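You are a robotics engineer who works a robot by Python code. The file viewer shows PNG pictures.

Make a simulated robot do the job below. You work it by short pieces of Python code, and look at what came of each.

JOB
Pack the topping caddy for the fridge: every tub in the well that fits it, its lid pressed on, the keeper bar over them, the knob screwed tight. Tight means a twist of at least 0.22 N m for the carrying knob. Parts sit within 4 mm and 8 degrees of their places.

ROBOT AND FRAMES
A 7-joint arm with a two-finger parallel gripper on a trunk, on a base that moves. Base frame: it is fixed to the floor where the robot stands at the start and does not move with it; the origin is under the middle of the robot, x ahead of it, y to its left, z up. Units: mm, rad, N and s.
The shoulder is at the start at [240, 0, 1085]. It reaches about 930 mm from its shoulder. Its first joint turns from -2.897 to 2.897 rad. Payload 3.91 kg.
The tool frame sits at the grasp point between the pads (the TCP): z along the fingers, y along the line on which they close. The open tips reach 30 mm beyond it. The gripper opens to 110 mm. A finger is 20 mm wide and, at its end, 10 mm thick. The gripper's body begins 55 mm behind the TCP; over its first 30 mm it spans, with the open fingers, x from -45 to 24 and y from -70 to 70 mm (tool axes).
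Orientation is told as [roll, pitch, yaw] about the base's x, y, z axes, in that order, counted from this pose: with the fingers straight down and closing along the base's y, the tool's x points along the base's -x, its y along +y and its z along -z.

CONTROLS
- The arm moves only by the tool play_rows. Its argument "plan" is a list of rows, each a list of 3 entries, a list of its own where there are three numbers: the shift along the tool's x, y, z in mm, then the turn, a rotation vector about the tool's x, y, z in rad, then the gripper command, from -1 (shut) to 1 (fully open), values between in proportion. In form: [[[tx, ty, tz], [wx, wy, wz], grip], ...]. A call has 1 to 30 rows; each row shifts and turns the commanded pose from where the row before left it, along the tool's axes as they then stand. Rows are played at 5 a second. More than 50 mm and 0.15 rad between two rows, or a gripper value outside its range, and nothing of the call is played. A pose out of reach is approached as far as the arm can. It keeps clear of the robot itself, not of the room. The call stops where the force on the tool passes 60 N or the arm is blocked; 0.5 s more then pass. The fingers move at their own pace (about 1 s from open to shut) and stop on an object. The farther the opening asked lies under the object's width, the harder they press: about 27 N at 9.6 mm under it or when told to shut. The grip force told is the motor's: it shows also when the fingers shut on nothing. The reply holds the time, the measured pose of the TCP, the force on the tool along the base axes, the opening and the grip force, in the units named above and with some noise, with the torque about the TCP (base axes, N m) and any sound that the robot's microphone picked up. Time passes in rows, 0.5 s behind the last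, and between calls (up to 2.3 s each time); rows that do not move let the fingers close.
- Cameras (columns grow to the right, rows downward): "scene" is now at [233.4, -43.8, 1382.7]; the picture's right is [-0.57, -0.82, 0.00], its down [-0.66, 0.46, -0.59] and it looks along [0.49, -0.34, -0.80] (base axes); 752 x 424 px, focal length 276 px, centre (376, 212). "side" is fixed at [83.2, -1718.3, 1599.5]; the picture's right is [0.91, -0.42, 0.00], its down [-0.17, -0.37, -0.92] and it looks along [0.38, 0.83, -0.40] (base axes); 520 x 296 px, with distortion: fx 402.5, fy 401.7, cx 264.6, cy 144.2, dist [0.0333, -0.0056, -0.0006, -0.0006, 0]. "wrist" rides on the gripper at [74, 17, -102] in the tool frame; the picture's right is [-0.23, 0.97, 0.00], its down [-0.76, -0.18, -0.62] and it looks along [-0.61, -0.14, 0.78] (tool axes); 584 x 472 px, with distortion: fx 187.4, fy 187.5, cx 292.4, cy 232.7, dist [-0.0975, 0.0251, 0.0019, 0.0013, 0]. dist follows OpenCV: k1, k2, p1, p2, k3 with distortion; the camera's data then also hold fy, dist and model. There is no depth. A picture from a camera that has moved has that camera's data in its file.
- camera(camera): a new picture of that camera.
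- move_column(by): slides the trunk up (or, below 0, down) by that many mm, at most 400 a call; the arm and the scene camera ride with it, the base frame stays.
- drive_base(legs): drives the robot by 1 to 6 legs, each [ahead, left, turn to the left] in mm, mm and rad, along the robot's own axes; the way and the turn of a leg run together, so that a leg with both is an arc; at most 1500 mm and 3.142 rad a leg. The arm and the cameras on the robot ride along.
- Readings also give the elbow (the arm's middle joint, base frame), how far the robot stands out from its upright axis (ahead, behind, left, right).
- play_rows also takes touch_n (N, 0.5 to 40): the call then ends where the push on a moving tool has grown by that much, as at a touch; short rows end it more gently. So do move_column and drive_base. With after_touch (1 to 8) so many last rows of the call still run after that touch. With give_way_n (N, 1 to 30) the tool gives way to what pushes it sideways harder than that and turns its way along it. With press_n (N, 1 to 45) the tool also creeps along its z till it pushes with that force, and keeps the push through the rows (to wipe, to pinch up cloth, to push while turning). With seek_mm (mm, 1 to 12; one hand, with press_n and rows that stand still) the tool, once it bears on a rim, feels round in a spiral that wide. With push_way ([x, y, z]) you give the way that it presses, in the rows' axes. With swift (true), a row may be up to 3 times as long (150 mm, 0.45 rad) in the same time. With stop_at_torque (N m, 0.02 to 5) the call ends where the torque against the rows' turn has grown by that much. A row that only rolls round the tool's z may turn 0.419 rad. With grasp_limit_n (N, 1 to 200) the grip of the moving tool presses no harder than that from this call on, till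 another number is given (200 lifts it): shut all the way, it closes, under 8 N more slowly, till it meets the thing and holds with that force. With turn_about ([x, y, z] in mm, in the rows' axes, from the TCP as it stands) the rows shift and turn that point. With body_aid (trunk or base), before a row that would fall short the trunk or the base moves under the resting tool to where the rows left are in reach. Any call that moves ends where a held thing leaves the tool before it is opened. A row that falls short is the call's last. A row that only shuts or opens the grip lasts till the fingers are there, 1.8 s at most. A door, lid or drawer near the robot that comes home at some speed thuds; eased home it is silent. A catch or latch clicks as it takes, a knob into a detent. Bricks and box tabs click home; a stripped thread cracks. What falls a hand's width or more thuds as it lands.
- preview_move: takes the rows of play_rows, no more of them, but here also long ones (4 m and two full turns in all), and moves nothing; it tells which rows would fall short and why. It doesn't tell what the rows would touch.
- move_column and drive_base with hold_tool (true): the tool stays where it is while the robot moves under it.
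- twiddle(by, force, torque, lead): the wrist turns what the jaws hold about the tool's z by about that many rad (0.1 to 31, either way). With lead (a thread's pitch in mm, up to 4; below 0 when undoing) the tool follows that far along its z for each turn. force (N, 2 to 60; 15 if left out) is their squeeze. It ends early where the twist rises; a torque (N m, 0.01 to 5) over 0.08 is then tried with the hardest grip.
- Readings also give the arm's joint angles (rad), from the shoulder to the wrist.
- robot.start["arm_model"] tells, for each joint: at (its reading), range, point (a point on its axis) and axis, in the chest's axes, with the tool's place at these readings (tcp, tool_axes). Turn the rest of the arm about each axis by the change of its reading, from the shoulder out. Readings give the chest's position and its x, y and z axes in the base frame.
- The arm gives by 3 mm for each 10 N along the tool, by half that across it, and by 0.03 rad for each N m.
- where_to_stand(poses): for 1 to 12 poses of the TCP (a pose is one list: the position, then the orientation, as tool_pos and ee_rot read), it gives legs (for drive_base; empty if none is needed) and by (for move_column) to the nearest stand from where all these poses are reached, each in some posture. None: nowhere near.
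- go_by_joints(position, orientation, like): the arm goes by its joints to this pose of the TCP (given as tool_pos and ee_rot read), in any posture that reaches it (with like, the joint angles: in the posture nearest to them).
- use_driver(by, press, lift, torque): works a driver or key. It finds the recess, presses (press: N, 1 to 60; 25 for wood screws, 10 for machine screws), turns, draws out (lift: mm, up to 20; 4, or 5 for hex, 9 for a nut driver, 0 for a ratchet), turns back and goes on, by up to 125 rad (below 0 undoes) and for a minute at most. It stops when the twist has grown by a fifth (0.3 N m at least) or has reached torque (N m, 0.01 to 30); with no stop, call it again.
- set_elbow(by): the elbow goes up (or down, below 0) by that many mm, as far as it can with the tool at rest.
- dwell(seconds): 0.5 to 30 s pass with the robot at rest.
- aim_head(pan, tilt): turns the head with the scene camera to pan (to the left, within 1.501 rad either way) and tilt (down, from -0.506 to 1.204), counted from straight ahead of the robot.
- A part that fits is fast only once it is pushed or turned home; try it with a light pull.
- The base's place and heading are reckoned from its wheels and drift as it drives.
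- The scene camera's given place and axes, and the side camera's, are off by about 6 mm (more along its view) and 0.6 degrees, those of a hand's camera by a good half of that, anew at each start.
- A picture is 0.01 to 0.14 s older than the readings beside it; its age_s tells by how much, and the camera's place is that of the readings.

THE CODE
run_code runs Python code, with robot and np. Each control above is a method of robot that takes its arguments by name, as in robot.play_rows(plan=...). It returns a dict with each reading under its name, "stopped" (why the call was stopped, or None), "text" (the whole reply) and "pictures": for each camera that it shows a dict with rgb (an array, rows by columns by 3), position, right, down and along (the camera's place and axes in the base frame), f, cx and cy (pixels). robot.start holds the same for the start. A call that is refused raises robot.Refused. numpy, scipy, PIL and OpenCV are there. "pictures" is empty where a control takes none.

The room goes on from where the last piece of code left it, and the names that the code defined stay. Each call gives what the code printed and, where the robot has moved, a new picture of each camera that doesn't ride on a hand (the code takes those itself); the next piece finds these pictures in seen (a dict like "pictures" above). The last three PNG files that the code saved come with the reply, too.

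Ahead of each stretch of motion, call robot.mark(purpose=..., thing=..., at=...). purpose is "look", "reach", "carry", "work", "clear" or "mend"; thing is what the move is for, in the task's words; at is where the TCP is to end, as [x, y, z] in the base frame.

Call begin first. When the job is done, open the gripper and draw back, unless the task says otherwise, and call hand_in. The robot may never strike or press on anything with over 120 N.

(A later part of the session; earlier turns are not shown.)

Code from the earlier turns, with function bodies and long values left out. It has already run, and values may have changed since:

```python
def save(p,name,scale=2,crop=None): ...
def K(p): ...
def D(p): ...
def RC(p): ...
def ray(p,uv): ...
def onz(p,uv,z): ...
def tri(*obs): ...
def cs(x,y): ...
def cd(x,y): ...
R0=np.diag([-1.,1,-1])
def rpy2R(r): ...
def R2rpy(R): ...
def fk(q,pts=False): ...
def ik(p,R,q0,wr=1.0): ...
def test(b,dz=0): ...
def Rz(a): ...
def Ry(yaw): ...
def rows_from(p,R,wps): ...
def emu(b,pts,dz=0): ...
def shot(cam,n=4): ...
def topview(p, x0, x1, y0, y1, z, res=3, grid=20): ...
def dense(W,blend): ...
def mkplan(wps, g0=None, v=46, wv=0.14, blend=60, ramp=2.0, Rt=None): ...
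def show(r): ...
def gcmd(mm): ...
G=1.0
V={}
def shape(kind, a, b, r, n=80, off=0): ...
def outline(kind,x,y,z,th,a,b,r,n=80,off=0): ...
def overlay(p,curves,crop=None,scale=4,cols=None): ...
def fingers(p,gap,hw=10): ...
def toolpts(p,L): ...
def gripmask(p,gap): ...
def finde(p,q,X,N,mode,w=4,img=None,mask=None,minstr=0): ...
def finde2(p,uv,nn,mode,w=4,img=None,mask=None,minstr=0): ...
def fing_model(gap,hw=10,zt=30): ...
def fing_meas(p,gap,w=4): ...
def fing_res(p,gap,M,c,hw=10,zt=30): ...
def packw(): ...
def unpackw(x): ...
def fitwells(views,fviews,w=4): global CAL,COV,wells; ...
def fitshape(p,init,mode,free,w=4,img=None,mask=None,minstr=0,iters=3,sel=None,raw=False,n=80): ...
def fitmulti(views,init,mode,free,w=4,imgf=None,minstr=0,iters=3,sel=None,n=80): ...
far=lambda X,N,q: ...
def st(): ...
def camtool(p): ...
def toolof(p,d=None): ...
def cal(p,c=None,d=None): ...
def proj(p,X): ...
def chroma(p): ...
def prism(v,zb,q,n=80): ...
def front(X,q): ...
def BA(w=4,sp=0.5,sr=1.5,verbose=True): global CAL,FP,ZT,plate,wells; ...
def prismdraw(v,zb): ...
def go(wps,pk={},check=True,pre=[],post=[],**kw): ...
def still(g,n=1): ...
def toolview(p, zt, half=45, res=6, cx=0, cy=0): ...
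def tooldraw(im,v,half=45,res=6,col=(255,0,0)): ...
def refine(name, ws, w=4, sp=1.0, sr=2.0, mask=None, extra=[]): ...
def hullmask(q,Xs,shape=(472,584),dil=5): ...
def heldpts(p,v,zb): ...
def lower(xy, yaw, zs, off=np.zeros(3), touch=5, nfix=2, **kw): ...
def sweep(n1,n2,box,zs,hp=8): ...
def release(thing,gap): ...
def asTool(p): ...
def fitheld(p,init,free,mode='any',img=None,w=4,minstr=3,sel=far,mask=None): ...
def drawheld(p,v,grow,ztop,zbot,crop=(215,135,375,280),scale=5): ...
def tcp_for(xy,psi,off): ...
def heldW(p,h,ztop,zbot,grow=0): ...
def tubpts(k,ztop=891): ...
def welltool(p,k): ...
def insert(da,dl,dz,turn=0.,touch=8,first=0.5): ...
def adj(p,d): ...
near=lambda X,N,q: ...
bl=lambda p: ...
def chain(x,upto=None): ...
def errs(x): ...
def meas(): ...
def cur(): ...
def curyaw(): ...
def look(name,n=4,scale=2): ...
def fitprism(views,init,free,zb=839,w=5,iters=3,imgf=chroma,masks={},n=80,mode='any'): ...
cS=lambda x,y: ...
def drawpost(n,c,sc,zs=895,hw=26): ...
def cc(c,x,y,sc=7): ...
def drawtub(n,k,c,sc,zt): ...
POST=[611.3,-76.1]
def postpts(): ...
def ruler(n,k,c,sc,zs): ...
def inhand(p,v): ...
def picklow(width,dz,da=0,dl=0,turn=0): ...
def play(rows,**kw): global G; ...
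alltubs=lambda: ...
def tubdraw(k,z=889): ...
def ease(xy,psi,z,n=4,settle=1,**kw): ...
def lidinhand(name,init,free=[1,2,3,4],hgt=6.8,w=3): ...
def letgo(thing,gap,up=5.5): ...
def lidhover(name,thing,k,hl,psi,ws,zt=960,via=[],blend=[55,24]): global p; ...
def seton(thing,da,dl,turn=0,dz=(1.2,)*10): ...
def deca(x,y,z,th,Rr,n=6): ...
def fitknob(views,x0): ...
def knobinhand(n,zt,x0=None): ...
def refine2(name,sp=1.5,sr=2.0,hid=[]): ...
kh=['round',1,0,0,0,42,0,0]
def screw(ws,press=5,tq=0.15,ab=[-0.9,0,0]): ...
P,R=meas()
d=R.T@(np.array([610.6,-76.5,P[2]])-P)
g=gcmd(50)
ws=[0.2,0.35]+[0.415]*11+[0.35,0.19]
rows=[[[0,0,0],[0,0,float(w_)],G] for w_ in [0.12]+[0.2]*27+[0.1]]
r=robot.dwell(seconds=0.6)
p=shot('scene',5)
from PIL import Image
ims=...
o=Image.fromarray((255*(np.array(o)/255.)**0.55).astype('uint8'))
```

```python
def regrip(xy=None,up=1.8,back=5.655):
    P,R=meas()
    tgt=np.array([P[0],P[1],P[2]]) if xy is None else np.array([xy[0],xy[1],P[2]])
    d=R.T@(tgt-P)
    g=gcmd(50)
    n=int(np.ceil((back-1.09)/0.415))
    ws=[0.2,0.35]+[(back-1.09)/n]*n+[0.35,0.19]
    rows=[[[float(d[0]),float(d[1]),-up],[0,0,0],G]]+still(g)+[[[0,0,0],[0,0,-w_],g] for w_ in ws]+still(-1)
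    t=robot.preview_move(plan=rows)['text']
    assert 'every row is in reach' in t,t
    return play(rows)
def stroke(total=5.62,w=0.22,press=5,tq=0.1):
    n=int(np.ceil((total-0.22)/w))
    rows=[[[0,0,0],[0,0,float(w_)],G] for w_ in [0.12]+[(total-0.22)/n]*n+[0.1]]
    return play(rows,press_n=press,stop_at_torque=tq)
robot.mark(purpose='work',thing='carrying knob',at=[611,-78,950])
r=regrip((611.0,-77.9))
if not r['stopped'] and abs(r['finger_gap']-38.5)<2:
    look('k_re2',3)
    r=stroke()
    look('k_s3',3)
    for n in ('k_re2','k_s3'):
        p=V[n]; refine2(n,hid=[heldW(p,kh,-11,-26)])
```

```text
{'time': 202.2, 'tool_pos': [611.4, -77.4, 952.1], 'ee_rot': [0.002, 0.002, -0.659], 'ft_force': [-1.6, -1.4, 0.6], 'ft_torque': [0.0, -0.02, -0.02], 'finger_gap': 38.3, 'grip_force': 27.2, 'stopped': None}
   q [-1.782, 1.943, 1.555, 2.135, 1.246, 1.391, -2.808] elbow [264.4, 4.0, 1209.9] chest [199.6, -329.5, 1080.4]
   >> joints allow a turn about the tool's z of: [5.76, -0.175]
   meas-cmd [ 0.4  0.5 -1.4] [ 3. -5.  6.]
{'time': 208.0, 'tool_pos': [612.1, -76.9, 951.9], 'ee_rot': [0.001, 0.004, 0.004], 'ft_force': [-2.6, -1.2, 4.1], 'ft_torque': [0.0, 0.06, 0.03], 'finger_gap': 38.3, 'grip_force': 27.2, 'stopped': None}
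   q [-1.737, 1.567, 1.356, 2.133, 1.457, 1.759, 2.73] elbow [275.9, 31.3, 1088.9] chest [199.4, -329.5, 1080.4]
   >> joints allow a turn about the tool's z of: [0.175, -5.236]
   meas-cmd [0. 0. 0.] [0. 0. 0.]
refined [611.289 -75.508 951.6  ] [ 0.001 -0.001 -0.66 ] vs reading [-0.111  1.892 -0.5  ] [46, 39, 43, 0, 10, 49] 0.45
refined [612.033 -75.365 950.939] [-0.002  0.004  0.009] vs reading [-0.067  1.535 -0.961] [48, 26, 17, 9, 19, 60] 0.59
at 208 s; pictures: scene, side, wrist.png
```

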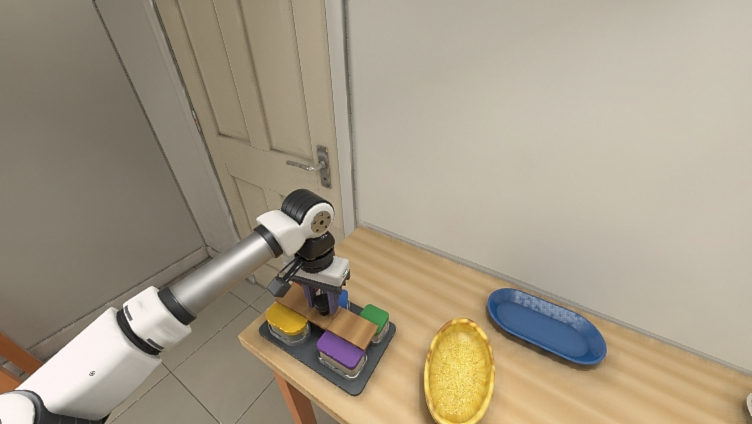

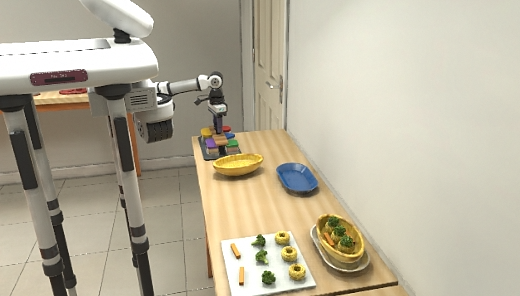

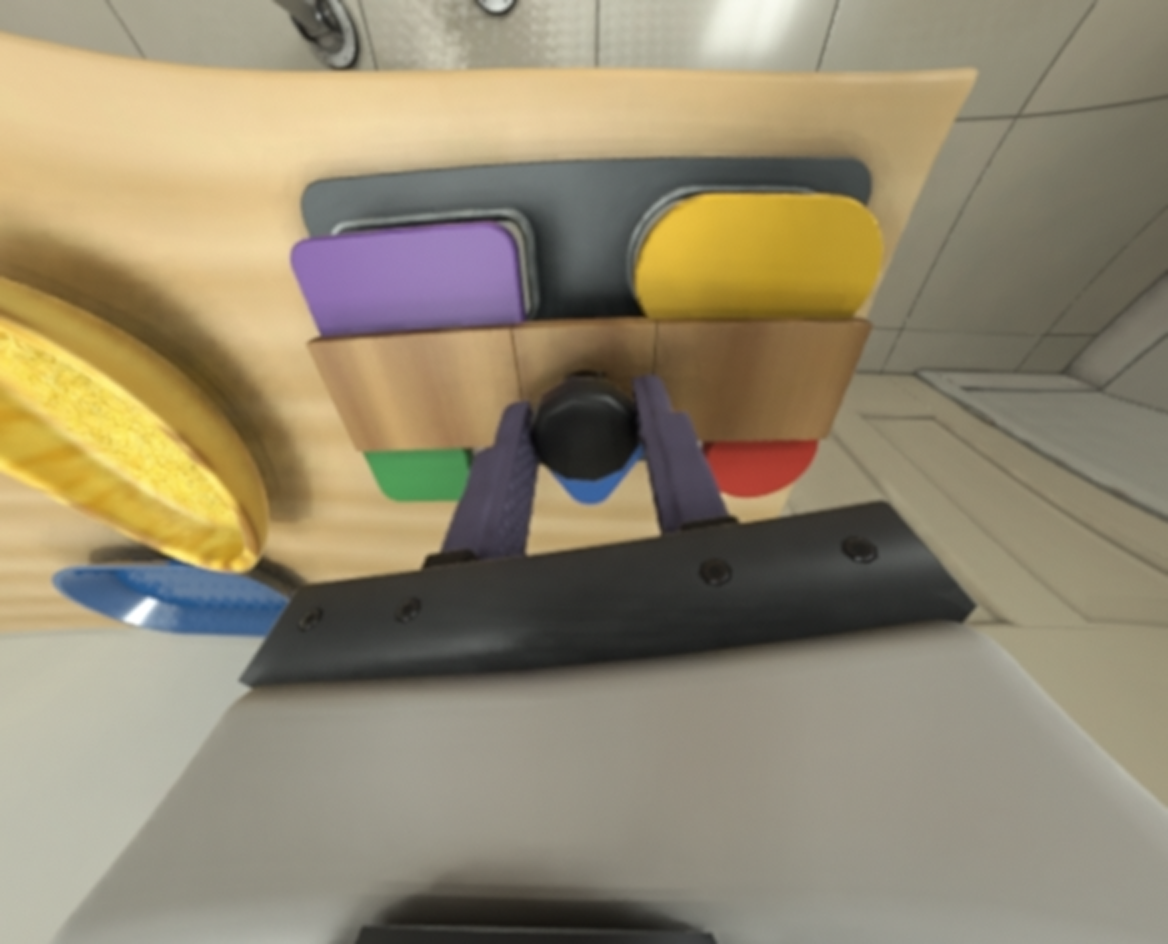

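```python
names=['N2','N3','N4','N5','k_mid','k_mid2','k_re1','k_s2','k_re2','k_s3']
from scipy.ndimage import map_coordinates
for n in names:
    p=V[n]; im=np.asarray(p['rgb'],float); g=im.max(2)
    out=[]
    for u in (286,290,294,298):
        vs=np.arange(232,246,0.1); s=map_coordinates(g,[vs,np.full_like(vs,u)],order=3)
        lo=s[:15].mean();hi=s[-25:].mean();k=np.argmax(s>(lo+hi)/2);out.append(round(vs[k],1))
    top=[]
    for u in (275,279,307,311):
        vs=np.arange(180,206,0.1); s=map_coordinates(g,[vs,np.full_like(vs,u)],order=3)
        k=np.argmin(np.gradient(s));top.append(round(vs[k],1))
    t,R=toolof(p)
    print(n,'far edge v',out,'near',top,'tool',t.round(2),'read',p['tool'][0],'yaw',round(R2rpy(R)[2],3),'post in hand',(((np.r_[POST,930]-t)@R)@R0).round(2))
ims=[Image.fromarray(np.clip(V[n]['rgb'],0,255).astype('uint8')).crop((257,170,329,250)).resize((360,400),Image.BICUBIC) for n in names[2:]]
o=Image.new('RGB',(1440,800)); [o.paste(im,(360*(i%4),400*(i//4))) for i,im in enumerate(ims)]
o=Image.fromarray((255*(np.array(o)/255.)**0.55).astype('uint8')); o.save('cmp.png')
```

```text
N2 far edge v [np.float64(239.2), np.float64(239.3), np.float64(239.6), np.float64(239.7)] near [np.float64(195.5), np.float64(193.5), np.float64(197.8), np.float64(196.8)] tool [ 744.31 -260.17  885.82] read [ 744.3 -259.7  885.7] yaw 3.115 post in hand [ 138.04 -180.35   44.08]
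N3 far edge v [np.float64(241.0), np.float64(242.7), np.float64(244.1), np.float64(238.5)] near [np.float64(195.4), np.float64(193.0), np.float64(193.4), np.float64(196.6)] tool [610.68 -74.22 968.36] read [611.3 -74.7 968.9] yaw -0.883 post in hand [  1.97  -0.64 -38.35]
N4 far edge v [np.float64(232.0), np.float64(232.0), np.float64(238.9), np.float64(239.2)] near [np.float64(195.5), np.float64(193.0), np.float64(193.8), np.float64(196.5)] tool [610.5  -75.03 955.5 ] read [610.2 -75.3 957.9] yaw -0.884 post in hand [  1.4   -0.06 -25.49]
N5 far edge v [np.float64(239.0), np.float64(239.2), np.float64(239.4), np.float64(239.4)] near [np.float64(195.1), np.float64(192.7), np.float64(193.1), np.float64(196.3)] tool [613.07 -78.38 954.46] read [610.9 -78.6 956.4] yaw 1.561 post in hand [  2.24   1.82 -24.46]
k_mid far edge v [np.float64(239.0), np.float64(239.2), np.float64(239.4), np.float64(239.4)] near [np.float64(195.3), np.float64(193.1), np.float64(193.5), np.float64(196.1)] tool [611.15 -78.59 956.18] read [610.9 -78.6 956.4] yaw 1.557 post in hand [  2.45  -0.05 -26.18]
k_mid2 far edge v [np.float64(239.8), np.float64(239.1), np.float64(239.4), np.float64(239.5)] near [np.float64(195.3), np.float64(193.3), np.float64(202.9), np.float64(196.7)] tool [610.32 -75.12 954.54] read [609.9 -75.6 955.2] yaw -0.069 post in hand [  0.99  -0.78 -24.55]
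k_re1 far edge v [np.float64(239.3), np.float64(239.3), np.float64(241.3), np.float64(242.0)] near [np.float64(194.5), np.float64(192.5), np.float64(193.3), np.float64(196.3)] tool [611.77 -75.52 952.28] read [611.  -76.4 952.9] yaw -0.702 post in hand [  0.09  -0.72 -22.28]
k_s2 far edge v [np.float64(239.4), np.float64(239.8), np.float64(240.1), np.float64(239.9)] near [np.float64(194.6), np.float64(192.4), np.float64(203.1), np.float64(197.2)] tool [611.79 -75.52 951.34] read [611.6 -77.6 951.7] yaw -0.033 post in hand [ -0.39  -0.55 -21.34]
k_re2 far edge v [np.float64(239.1), np.float64(240.1), np.float64(242.7), np.float64(240.5)] near [np.float64(194.6), np.float64(192.3), np.float64(193.5), np.float64(195.8)] tool [611.29 -75.51 951.6 ] read [611.4 -77.4 952.1] yaw -0.66 post in hand [  0.35  -0.49 -21.6 ]
k_s3 far edge v [np.float64(239.3), np.float64(239.7), np.float64(239.9), np.float64(239.7)] near [np.float64(194.6), np.float64(192.3), np.float64(203.2), np.float64(205.6)] tool [612.03 -75.37 950.94] read [612.1 -76.9 951.9] yaw 0.009 post in hand [ -0.66  -0.7  -20.94]
at 208 s; pictures: cmp.png
```

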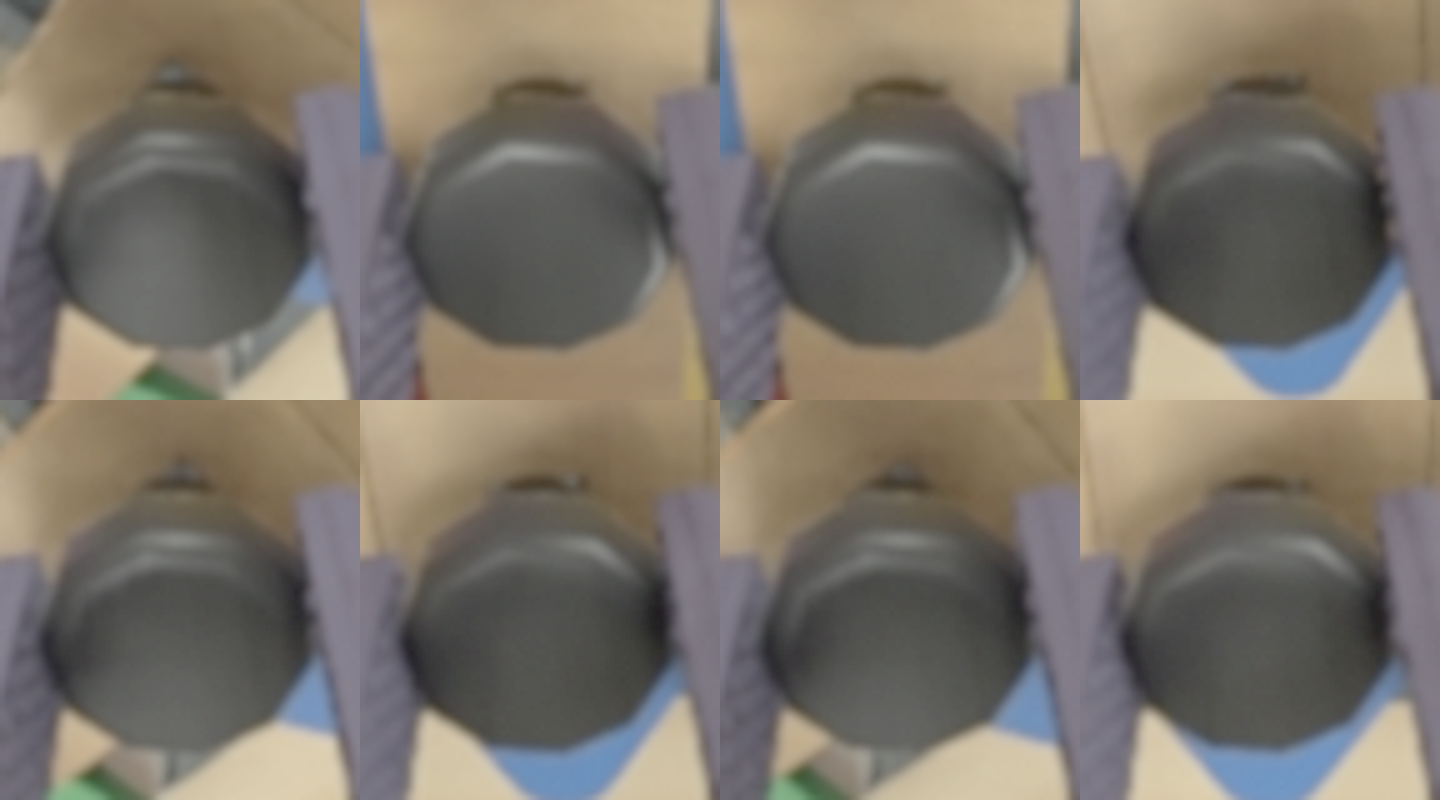

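```python
robot.mark(purpose='work',thing='carrying knob',at=[612,-77,953])
r=play([[[0,0,-1.5],[0,0,0],G],[[0,0,-1.5],[0,0,0],G]]+still(G,3))
print(r['text'])
look('k_pull',4)
p=V['k_pull']; refine2('k_pull',hid=[heldW(p,kh,-11,-26)])
```

```text
{'time': 209.0, 'tool_pos': [612.2, -76.9, 951.9], 'ee_rot': [0.001, 0.007, 0.003], 'ft_force': [-2.3, -1.1, 0.4], 'ft_torque': [0.05, 0.05, 0.02], 'finger_gap': 38.3, 'grip_force': 27.1, 'stopped': None}
   q [-1.749, 1.637, 1.382, 2.131, 1.412, 1.702, 2.74] elbow [270.8, 30.4, 1105.6] chest [200.2, -329.5, 1076.8]
   >> mean force: [-2.51, -0.84, 0.0]
   >> joints allow a turn about the tool's z of: [0.175, -3.84]
   meas-cmd [ 0.1  0.  -3. ] [-0.  3. -1.]
time: 209.0
tool_pos: [612.2, -76.9, 951.9]
ee_rot: [0.001, 0.007, 0.003]
ft_force: [-2.3, -1.1, 0.4]
mean force: [-2.51, -0.84, 0.0]
ft_torque: [0.05, 0.05, 0.02]
finger_gap: 38.3
grip_force: 27.1
joint angles: [-1.749, 1.637, 1.382, 2.131, 1.412, 1.702, 2.74]
elbow: [270.8, 30.4, 1105.6]
joints allow a turn about the tool's z of: [0.175, -3.84]
trunk travel left (down, up): [-596.0, 86.0]
robot x, y, heading: [61.3, -328.4, 0.0]
stands out: [601.0, 340.0, 425.0, 340.0]
chest position: [200.2, -329.5, 1076.8]
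chest axes: [[1.0, -0.0016, 0.0001], [0.0016, 1.0, 0.0], [-0.0001, 0.0, 1.0]]
head pan, tilt: [0.351, 0.6]
refined [611.828 -75.351 950.558] [-0.001  0.005  0.003] vs reading [-0.372  1.549 -1.342] [48, 47, 17, 9, 17, 60] 0.51
at 209 s; pictures: scene, side, wrist.png
```

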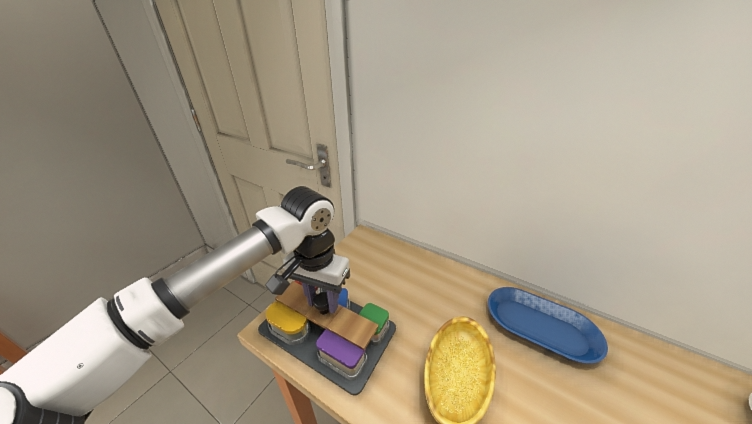

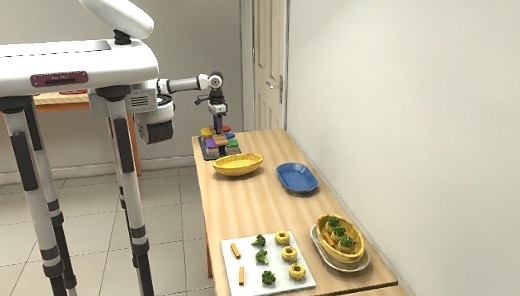

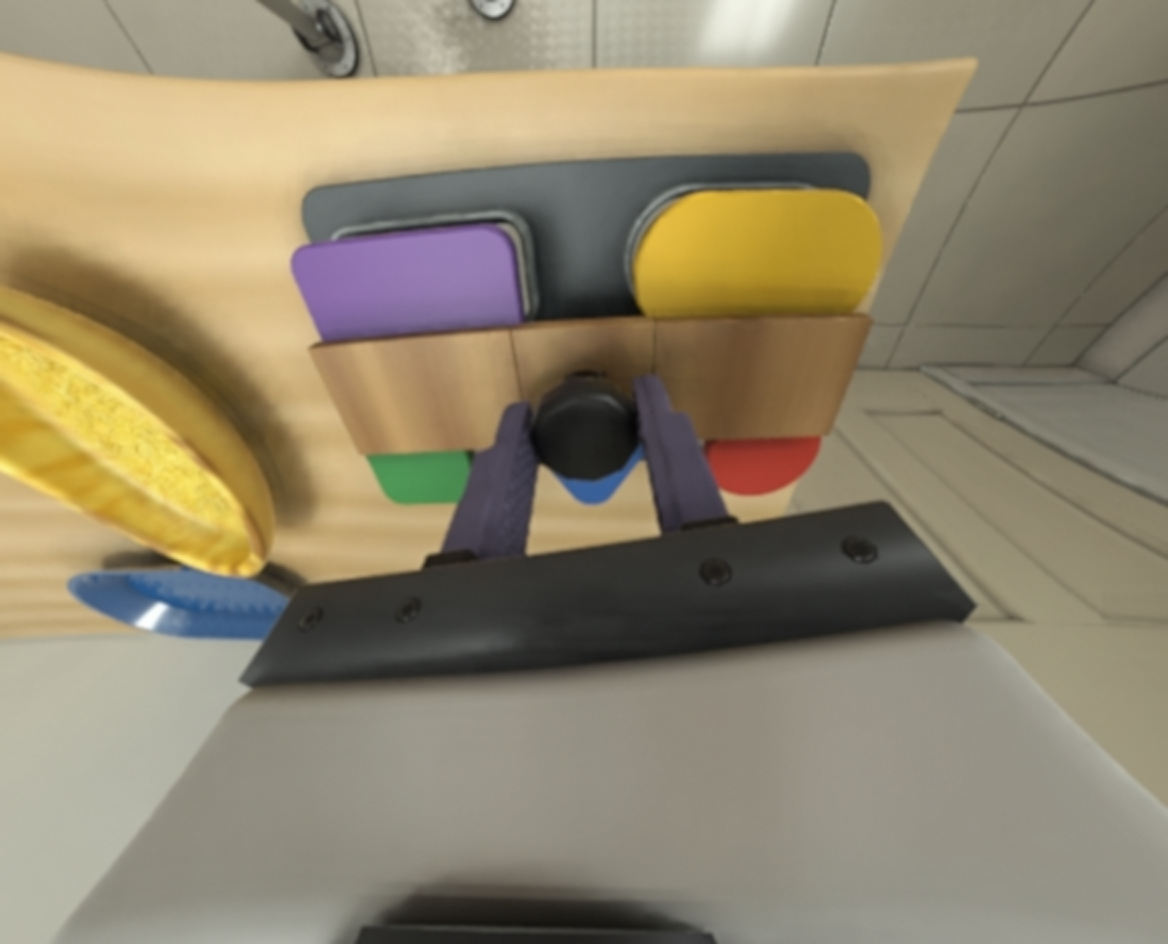

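```python
r=play([[[0,0,-1.0],[0,0,0],G],[[0,0,-1.0],[0,0,0],G]]+still(G,3))
look('k_pull2',4)
p=V['k_pull2']; refine2('k_pull2',hid=[heldW(p,kh,-11,-26)])
```

```text
{'time': 210.1, 'tool_pos': [612.2, -76.8, 951.9], 'ee_rot': [-0.001, 0.007, 0.001], 'ft_force': [-2.1, -3.0, -5.0], 'ft_torque': [0.06, 0.06, 0.03], 'finger_gap': 38.3, 'grip_force': 27.6, 'stopped': None}
   q [-1.749, 1.637, 1.382, 2.129, 1.412, 1.702, 2.742] elbow [270.8, 30.4, 1105.6] chest [200.4, -329.6, 1076.7]
   >> mean force: [-2.13, -3.61, -4.56]
   >> joints allow a turn about the tool's z of: [0.175, -3.665]
   meas-cmd [ 0.1  0.1 -4.8] [-2.  3. -3.]
refined [611.786 -75.246 950.596] [-0.002  0.006  0.002] vs reading [-0.414  1.554 -1.304] [48, 47, 17, 9, 18, 60] 0.52
at 210 s; pictures: scene, side, wrist.png
```

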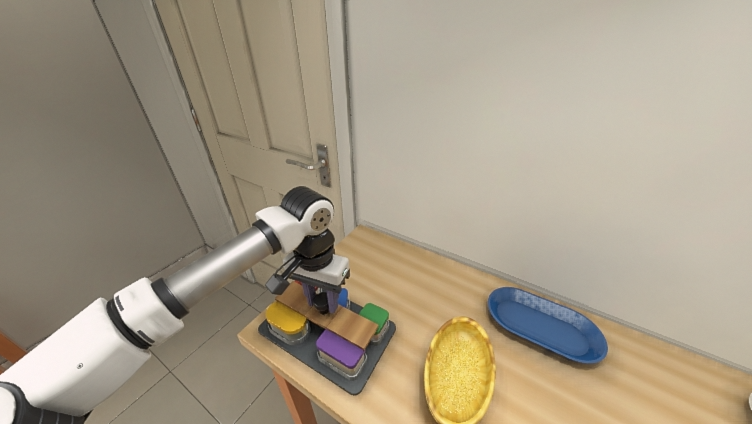

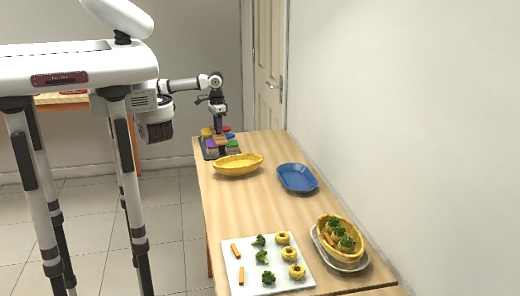

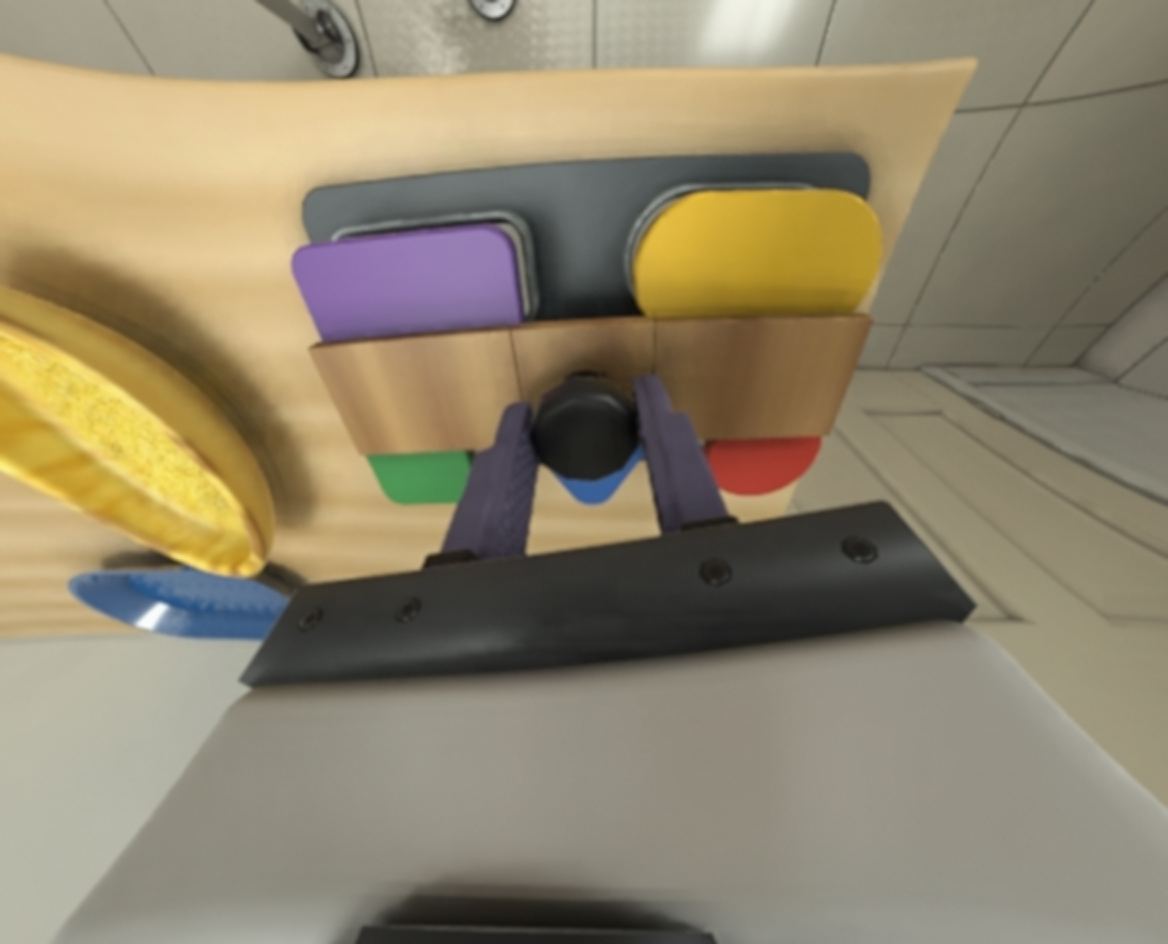

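```python
rr=robot.camera(camera='wrist'); print([k for k in rr.keys()])
def regrip(xy=None,up=1.0,back=5.655,lim=10):
    P,R=meas()
    tgt=np.array([P[0],P[1],P[2]]) if xy is None else np.array([xy[0],xy[1],P[2]])
    d=R.T@(tgt-P)
    g=gcmd(50)
    n=int(np.ceil((back-1.09)/0.415))
    ws=[0.2,0.35]+[(back-1.09)/n]*n+[0.35,0.19]
    rows=[[[float(d[0]),float(d[1]),-up],[0,0,0],G]]+still(g)+[[[0,0,0],[0,0,-w_],g] for w_ in ws]+still(-1)
    t=robot.preview_move(plan=rows)['text']
    assert 'every row is in reach' in t,t
    return play(rows,grasp_limit_n=lim)
robot.mark(purpose='work',thing='carrying knob',at=[611,-77,950])
r=regrip((611.6,-77.3),up=-2.0)
if not r['stopped'] and abs(r['finger_gap']-39)<2.5:
    look('k_re3',3)
    r=stroke(5.62,0.195,press=3,tq=0.1)
    look('k_s4',3)
    for n in ('k_re3','k_s4'):
        p=V[n]; refine2(n,hid=[heldW(p,kh,-11,-26)])
```

```text
['stopped', 'text', 'taken', 'pictures']
{'time': 216.0, 'tool_pos': [611.5, -76.5, 952.4], 'ee_rot': [0.0, 0.001, -0.626], 'ft_force': [0.3, -0.3, -0.1], 'ft_torque': [0.0, -0.03, 0.03], 'finger_gap': 38.7, 'grip_force': 8.0, 'stopped': None}
   q [-1.787, 1.941, 1.539, 2.131, 1.239, 1.403, -2.84] elbow [261.4, 5.2, 1208.3] chest [199.5, -328.9, 1075.2]
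   >> joints allow a turn about the tool's z of: [5.934, -0.175]
   meas-cmd [-0.   0.9 -2.3] [-0. -3. -2.]
{'time': 223.2, 'tool_pos': [611.0, -77.4, 951.4], 'ee_rot': [0.0, -0.005, 0.034], 'ft_force': [-0.5, -0.5, 2.6], 'ft_torque': [-0.03, 0.02, -0.03], 'finger_gap': 38.7, 'grip_force': 8.0, 'stopped': None}
   q [-1.738, 1.55, 1.333, 2.136, 1.459, 1.777, 2.7] elbow [273.6, 31.5, 1075.3] chest [199.4, -329.0, 1075.3]
   >> joints allow a turn about the tool's z of: [0.175, -5.411]
   meas-cmd [0. 0. 0.] [0. 0. 0.]
refined [611.016 -75.034 951.432] [-0.    -0.    -0.627] vs reading [-0.484  1.466 -0.968] [46, 42, 42, 1, 10, 50] 0.49
refined [610.936 -76.289 950.462] [-0.002 -0.007  0.034] vs reading [-0.064  1.111 -0.938] [48, 46, 16, 10, 19, 60] 0.57
at 223 s; pictures: scene, side, wrist.png
```

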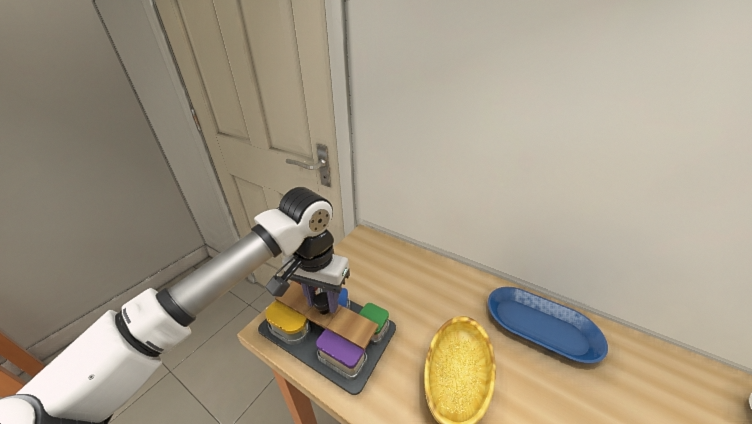

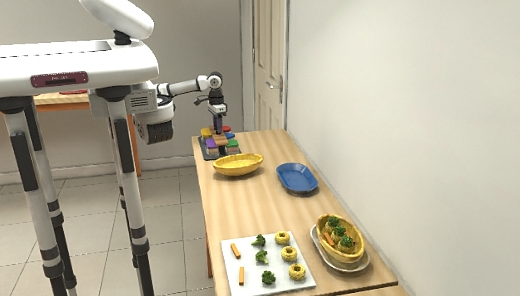

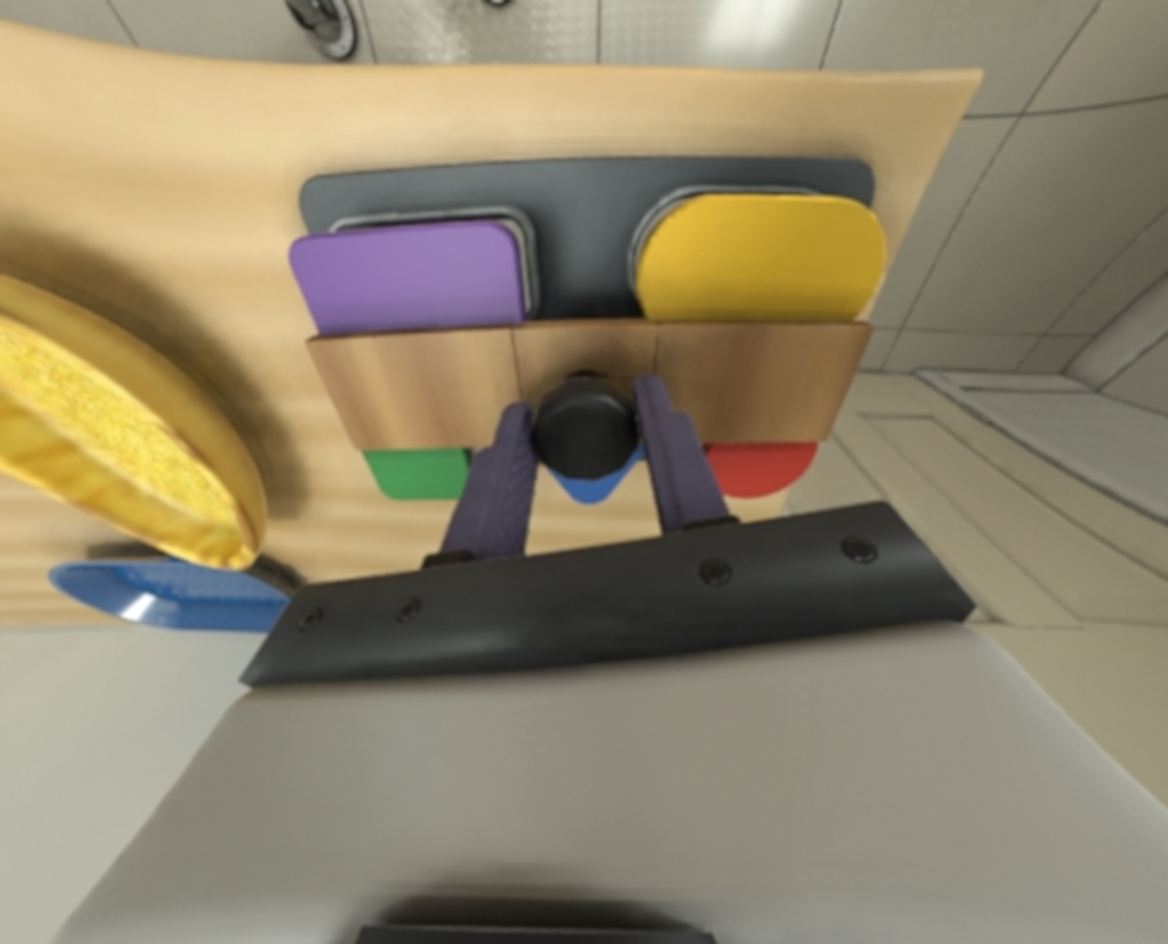

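```python
robot.mark(purpose='work',thing='carrying knob',at=[611,-77,949])
for i in (5,6):
    r=regrip((611.3,-77.3),up=0.4)
    if r['stopped'] or abs(r['finger_gap']-39)>2.5: break
    look(f'k_re{i-1}',3)
    r=stroke(5.65,0.195,press=3,tq=0.1)
    look(f'k_s{i}',3)
    for n in (f'k_re{i-1}',f'k_s{i}'):
        p=V[n]; refine2(n,hid=[heldW(p,kh,-11,-26)])
    if r['stopped'] or r['ft_torque'][2]>0.1: print(r['text']);break
```

```text
{'time': 229.0, 'tool_pos': [611.1, -75.4, 951.8], 'ee_rot': [0.002, -0.003, -0.591], 'ft_force': [-0.7, 0.7, 0.6], 'ft_torque': [-0.01, -0.01, 0.03], 'finger_gap': 38.7, 'grip_force': 7.8, 'stopped': None}
   q [-1.791, 1.943, 1.545, 2.136, 1.243, 1.395, -2.875] elbow [264.5, 5.6, 1205.7] chest [199.5, -328.9, 1075.3]
   >> joints allow a turn about the tool's z of: [5.934, 0.0]
   meas-cmd [-0.2  1.9 -0. ] [-0.  1.  3.]
{'time': 232.8, 'tool_pos': [611.9, -75.9, 950.2], 'ee_rot': [-0.001, 0.005, 2.962], 'ft_force': [-0.3, 0.0, 0.1], 'ft_torque': [0.05, 0.0, -0.09], 'finger_gap': 38.7, 'grip_force': 8.2, 'stopped': 'stopped in row 15: the torque grew by the amount asked; the commanded pose is now the measured one'}
   q [-1.768, 1.705, 1.421, 2.138, 1.381, 1.618, -0.206] elbow [266.4, 27.8, 1130.3] chest [199.5, -328.9, 1075.2]
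   >> joints allow a turn about the tool's z of: [3.142, -2.618]
   >> stopped in row 15: the torque grew by the amount asked; the commanded pose is now the measured one
   meas-cmd [0. 0. 0.] [0. 0. 0.]
refined [610.333 -74.525 949.441] [ 0.002 -0.006 -0.588] vs reading [-0.767  0.875 -2.359] [46, 46, 42, 0, 9, 50] 0.52
refined [611.923 -76.55  948.215] [-0.002  0.     2.964] vs reading [ 0.023 -0.65  -1.985] [16, 8, 52, 29, 53, 52] 0.36
time: 232.8
tool_pos: [611.9, -75.9, 950.2]
ee_rot: [-0.001, 0.005, 2.962]
ft_force: [-0.3, 0.0, 0.1]
ft_torque: [0.05, 0.0, -0.09]
finger_gap: 38.7
grip_force: 8.2
joint angles: [-1.768, 1.705, 1.421, 2.138, 1.381, 1.618, -0.206]
elbow: [266.4, 27.8, 1130.3]
joints allow a turn about the tool's z of: [3.142, -2.618]
trunk travel left (down, up): [-591.0, 92.0]
robot x, y, heading: [61.3, -328.3, 0.0]
stands out: [647.0, 340.0, 424.0, 340.0]
chest position: [199.5, -328.9, 1075.2]
chest axes: [[1.0, -0.0015, 0.0], [0.0015, 1.0, 0.0], [0.0, 0.0, 1.0]]
head pan, tilt: [0.351, 0.6]
stopped in row 15: the torque grew by the amount asked; the commanded pose is now the measured one
at 233 s; pictures: scene, side, wrist.png
```

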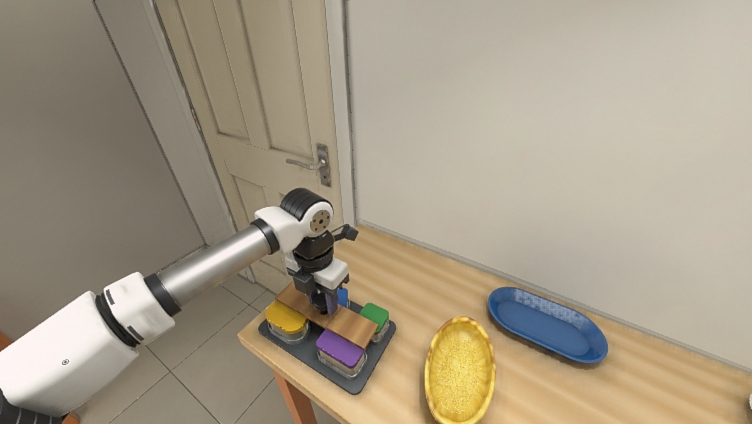

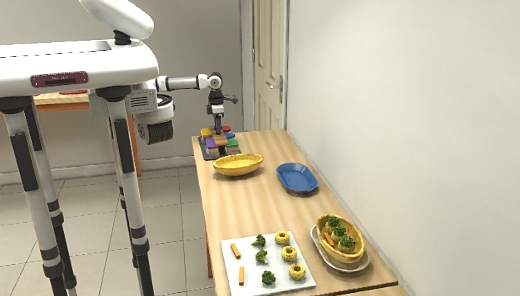

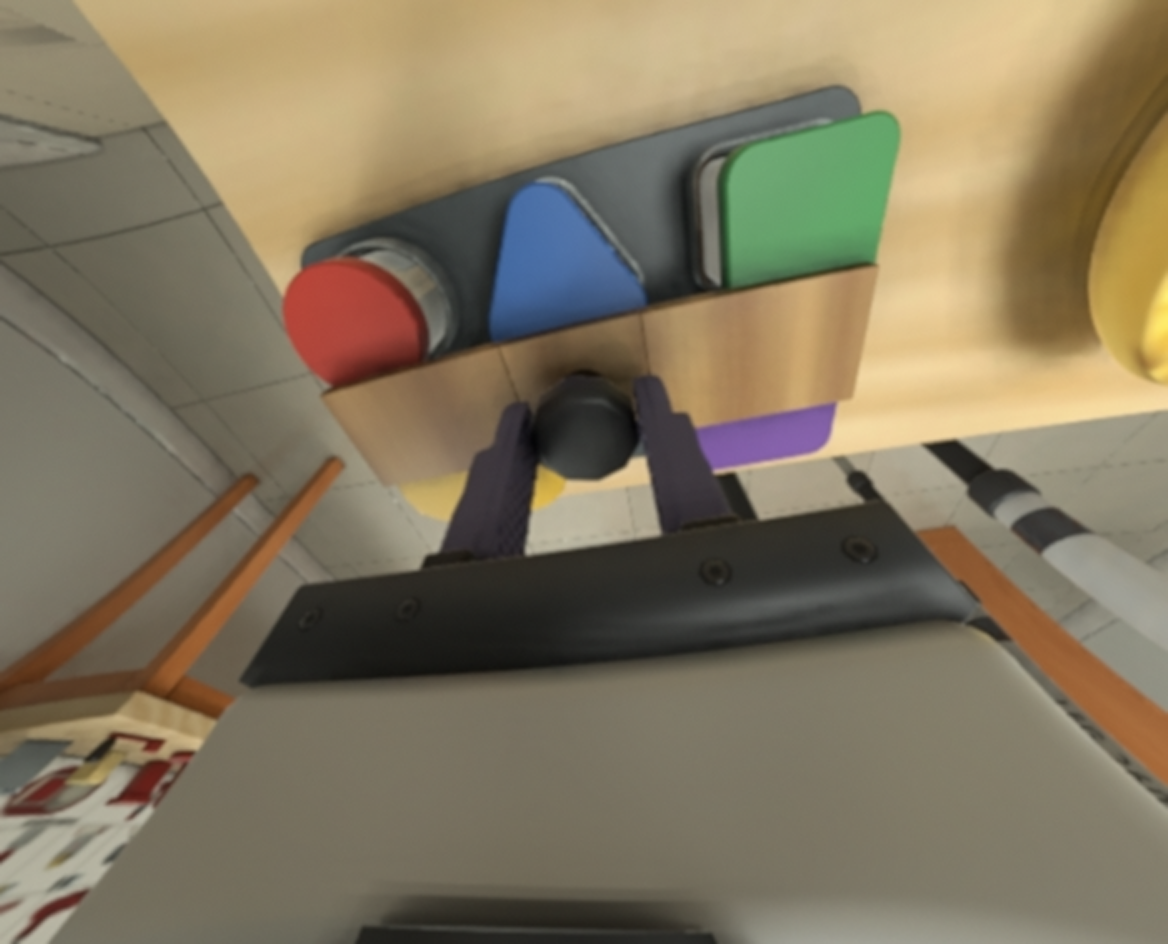

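```python
def tq(n=4):
    T=[];F=[]
    for _ in range(n):
        r=robot.dwell(seconds=0.5);T.append(r['ft_torque']);F.append(r['ft_force'])
    print('torque',np.mean(T,0).round(3),[t[2] for t in T],'force',np.mean(F,0).round(1),r['tool_pos'],r['ee_rot'],r['finger_gap'],r['grip_force'])
    return np.mean(T,0)[2]
robot.mark(purpose='work',thing='carrying knob',at=[612,-76,950])
rows=still(-1)+[[[0,0,0],[0,0,0.02],-1]]*6
r=play(rows,press_n=5,stop_at_torque=0.3,grasp_limit_n=22)
print(r['text'])
tq(3)
look('k_t1',3); p=V['k_t1']; refine2('k_t1',hid=[heldW(p,kh,-11,-26)])
```

```text
{'time': 234.6, 'tool_pos': [611.9, -75.9, 950.2], 'ee_rot': [-0.003, 0.008, 2.845], 'ft_force': [-0.3, -0.5, 3.7], 'ft_torque': [-0.02, 0.02, 0.11], 'finger_gap': 38.3, 'grip_force': 20.6, 'stopped': None}
   q [-1.768, 1.698, 1.419, 2.138, 1.384, 1.623, -0.091] elbow [266.3, 28.2, 1123.4] chest [199.3, -329.0, 1075.3]
   >> joints allow a turn about the tool's z of: [2.967, -2.793]
   meas-cmd [0. 0. 0.] [0. 0. 0.]
time: 234.6
tool_pos: [611.9, -75.9, 950.2]
ee_rot: [-0.003, 0.008, 2.845]
ft_force: [-0.3, -0.5, 3.7]
ft_torque: [-0.02, 0.02, 0.11]
finger_gap: 38.3
grip_force: 20.6
joint angles: [-1.768, 1.698, 1.419, 2.138, 1.384, 1.623, -0.091]
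elbow: [266.3, 28.2, 1123.4]
joints allow a turn about the tool's z of: [2.967, -2.793]
trunk travel left (down, up): [-591.0, 92.0]
robot x, y, heading: [61.3, -328.4, 0.0]
stands out: [643.0, 340.0, 424.0, 340.0]
chest position: [199.3, -329.0, 1075.3]
chest axes: [[1.0, -0.0016, 0.0003], [0.0016, 1.0, 0.0001], [-0.0003, -0.0001, 1.0]]
head pan, tilt: [0.351, 0.6]
torque [-0.027  0.01   0.06 ] [0.07, 0.06, 0.05] force [-0.1 -0.3  5. ] [611.9, -75.9, 950.2] [-0.002, 0.006, 2.842] 38.3 20.4
refined [611.559 -76.36  948.14 ] [-0.002  0.004  2.845] vs reading [-0.341 -0.46  -2.06 ] [20, 8, 51, 32, 53, 49] 0.37
at 236 s; pictures: scene, side, wrist.png
```

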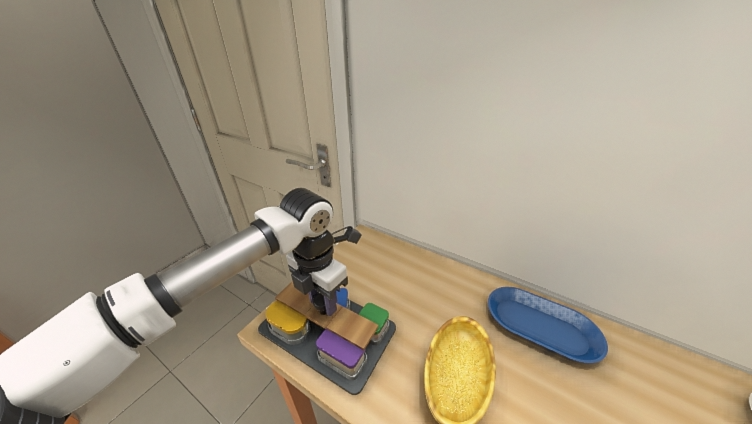

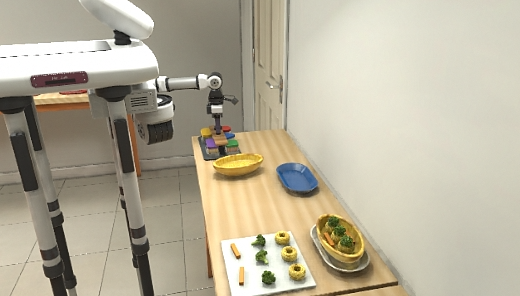

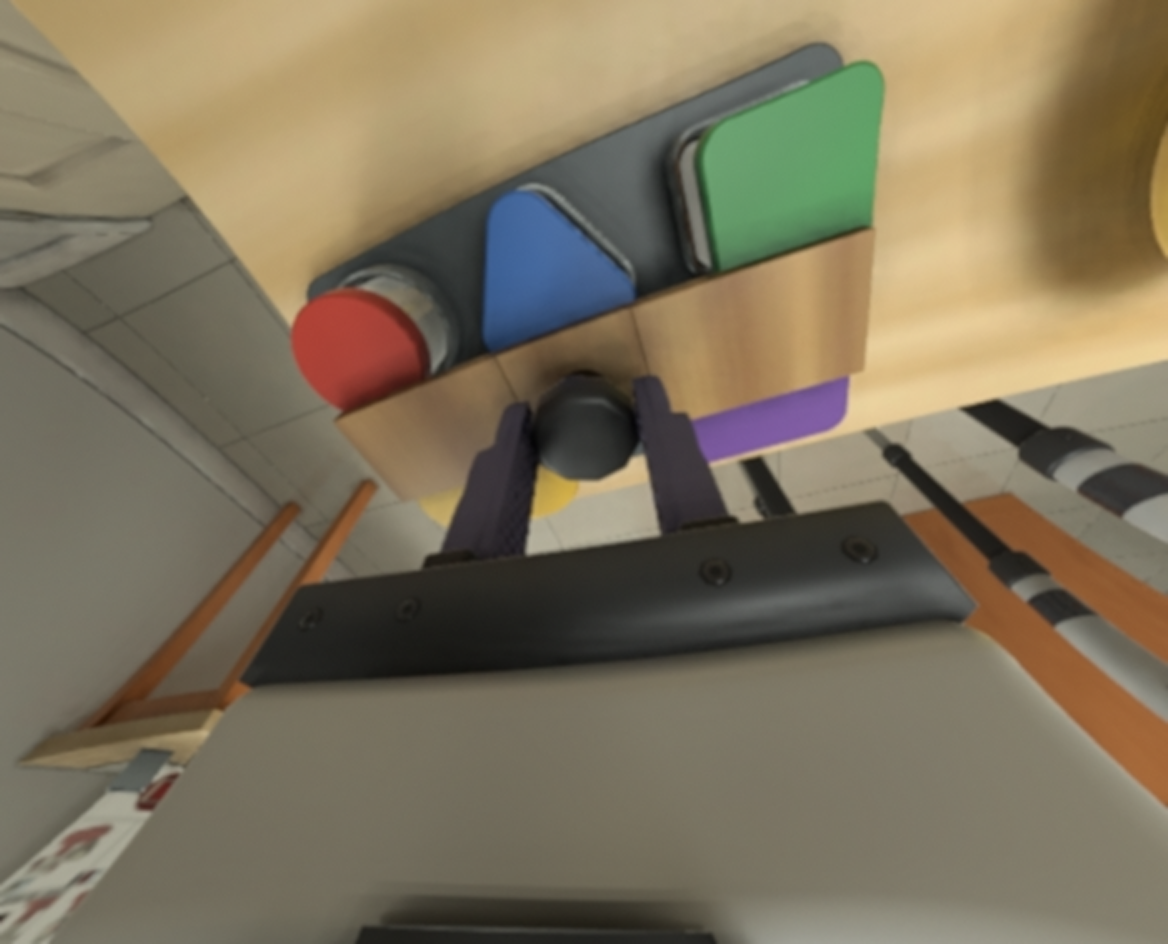

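```python
rows=[[[0,0,0],[0,0,0.035],-1]]*20
r=play(rows,press_n=6,stop_at_torque=0.25)
print(r['text'])
tq(3)
look('k_t2',3); p=V['k_t2']; refine2('k_t2',hid=[heldW(p,kh,-11,-26)])
```

```text
{'time': 240.4, 'tool_pos': [612.0, -75.7, 950.1], 'ee_rot': [-0.002, 0.004, 2.153], 'ft_force': [1.0, -0.1, 5.4], 'ft_torque': [-0.06, 0.02, 0.26], 'finger_gap': 38.3, 'grip_force': 20.1, 'stopped': None}
   q [-1.761, 1.656, 1.396, 2.136, 1.405, 1.665, 0.597] elbow [269.1, 28.7, 1113.4] chest [199.3, -329.0, 1075.3]
   >> joints allow a turn about the tool's z of: [2.269, -3.491]
   meas-cmd [0. 0. 0.] [0. 0. 0.]
time: 240.4
tool_pos: [612.0, -75.7, 950.1]
ee_rot: [-0.002, 0.004, 2.153]
ft_force: [1.0, -0.1, 5.4]
ft_torque: [-0.06, 0.02, 0.26]
finger_gap: 38.3
grip_force: 20.1
joint angles: [-1.761, 1.656, 1.396, 2.136, 1.405, 1.665, 0.597]
elbow: [269.1, 28.7, 1113.4]
joints allow a turn about the tool's z of: [2.269, -3.491]
trunk travel left (down, up): [-591.0, 92.0]
robot x, y, heading: [61.3, -328.4, 0.0]
stands out: [611.0, 340.0, 424.0, 340.0]
chest position: [199.3, -329.0, 1075.3]
chest axes: [[1.0, -0.0016, 0.0003], [0.0016, 1.0, 0.0001], [-0.0003, -0.0001, 1.0]]
head pan, tilt: [0.351, 0.6]
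torque [-0.04   0.04   0.077] [0.06, 0.09, 0.08] force [-0.4 -0.2  4.8] [612.0, -75.7, 950.1] [-0.004, 0.002, 2.145] 38.3 20.4
refined [611.528 -76.596 948.286] [-0.002  0.003  2.148] vs reading [-0.472 -0.896 -1.814] [39, 1, 42, 46, 26, 25] 0.52
at 242 s; pictures: scene, side, wrist.png
```

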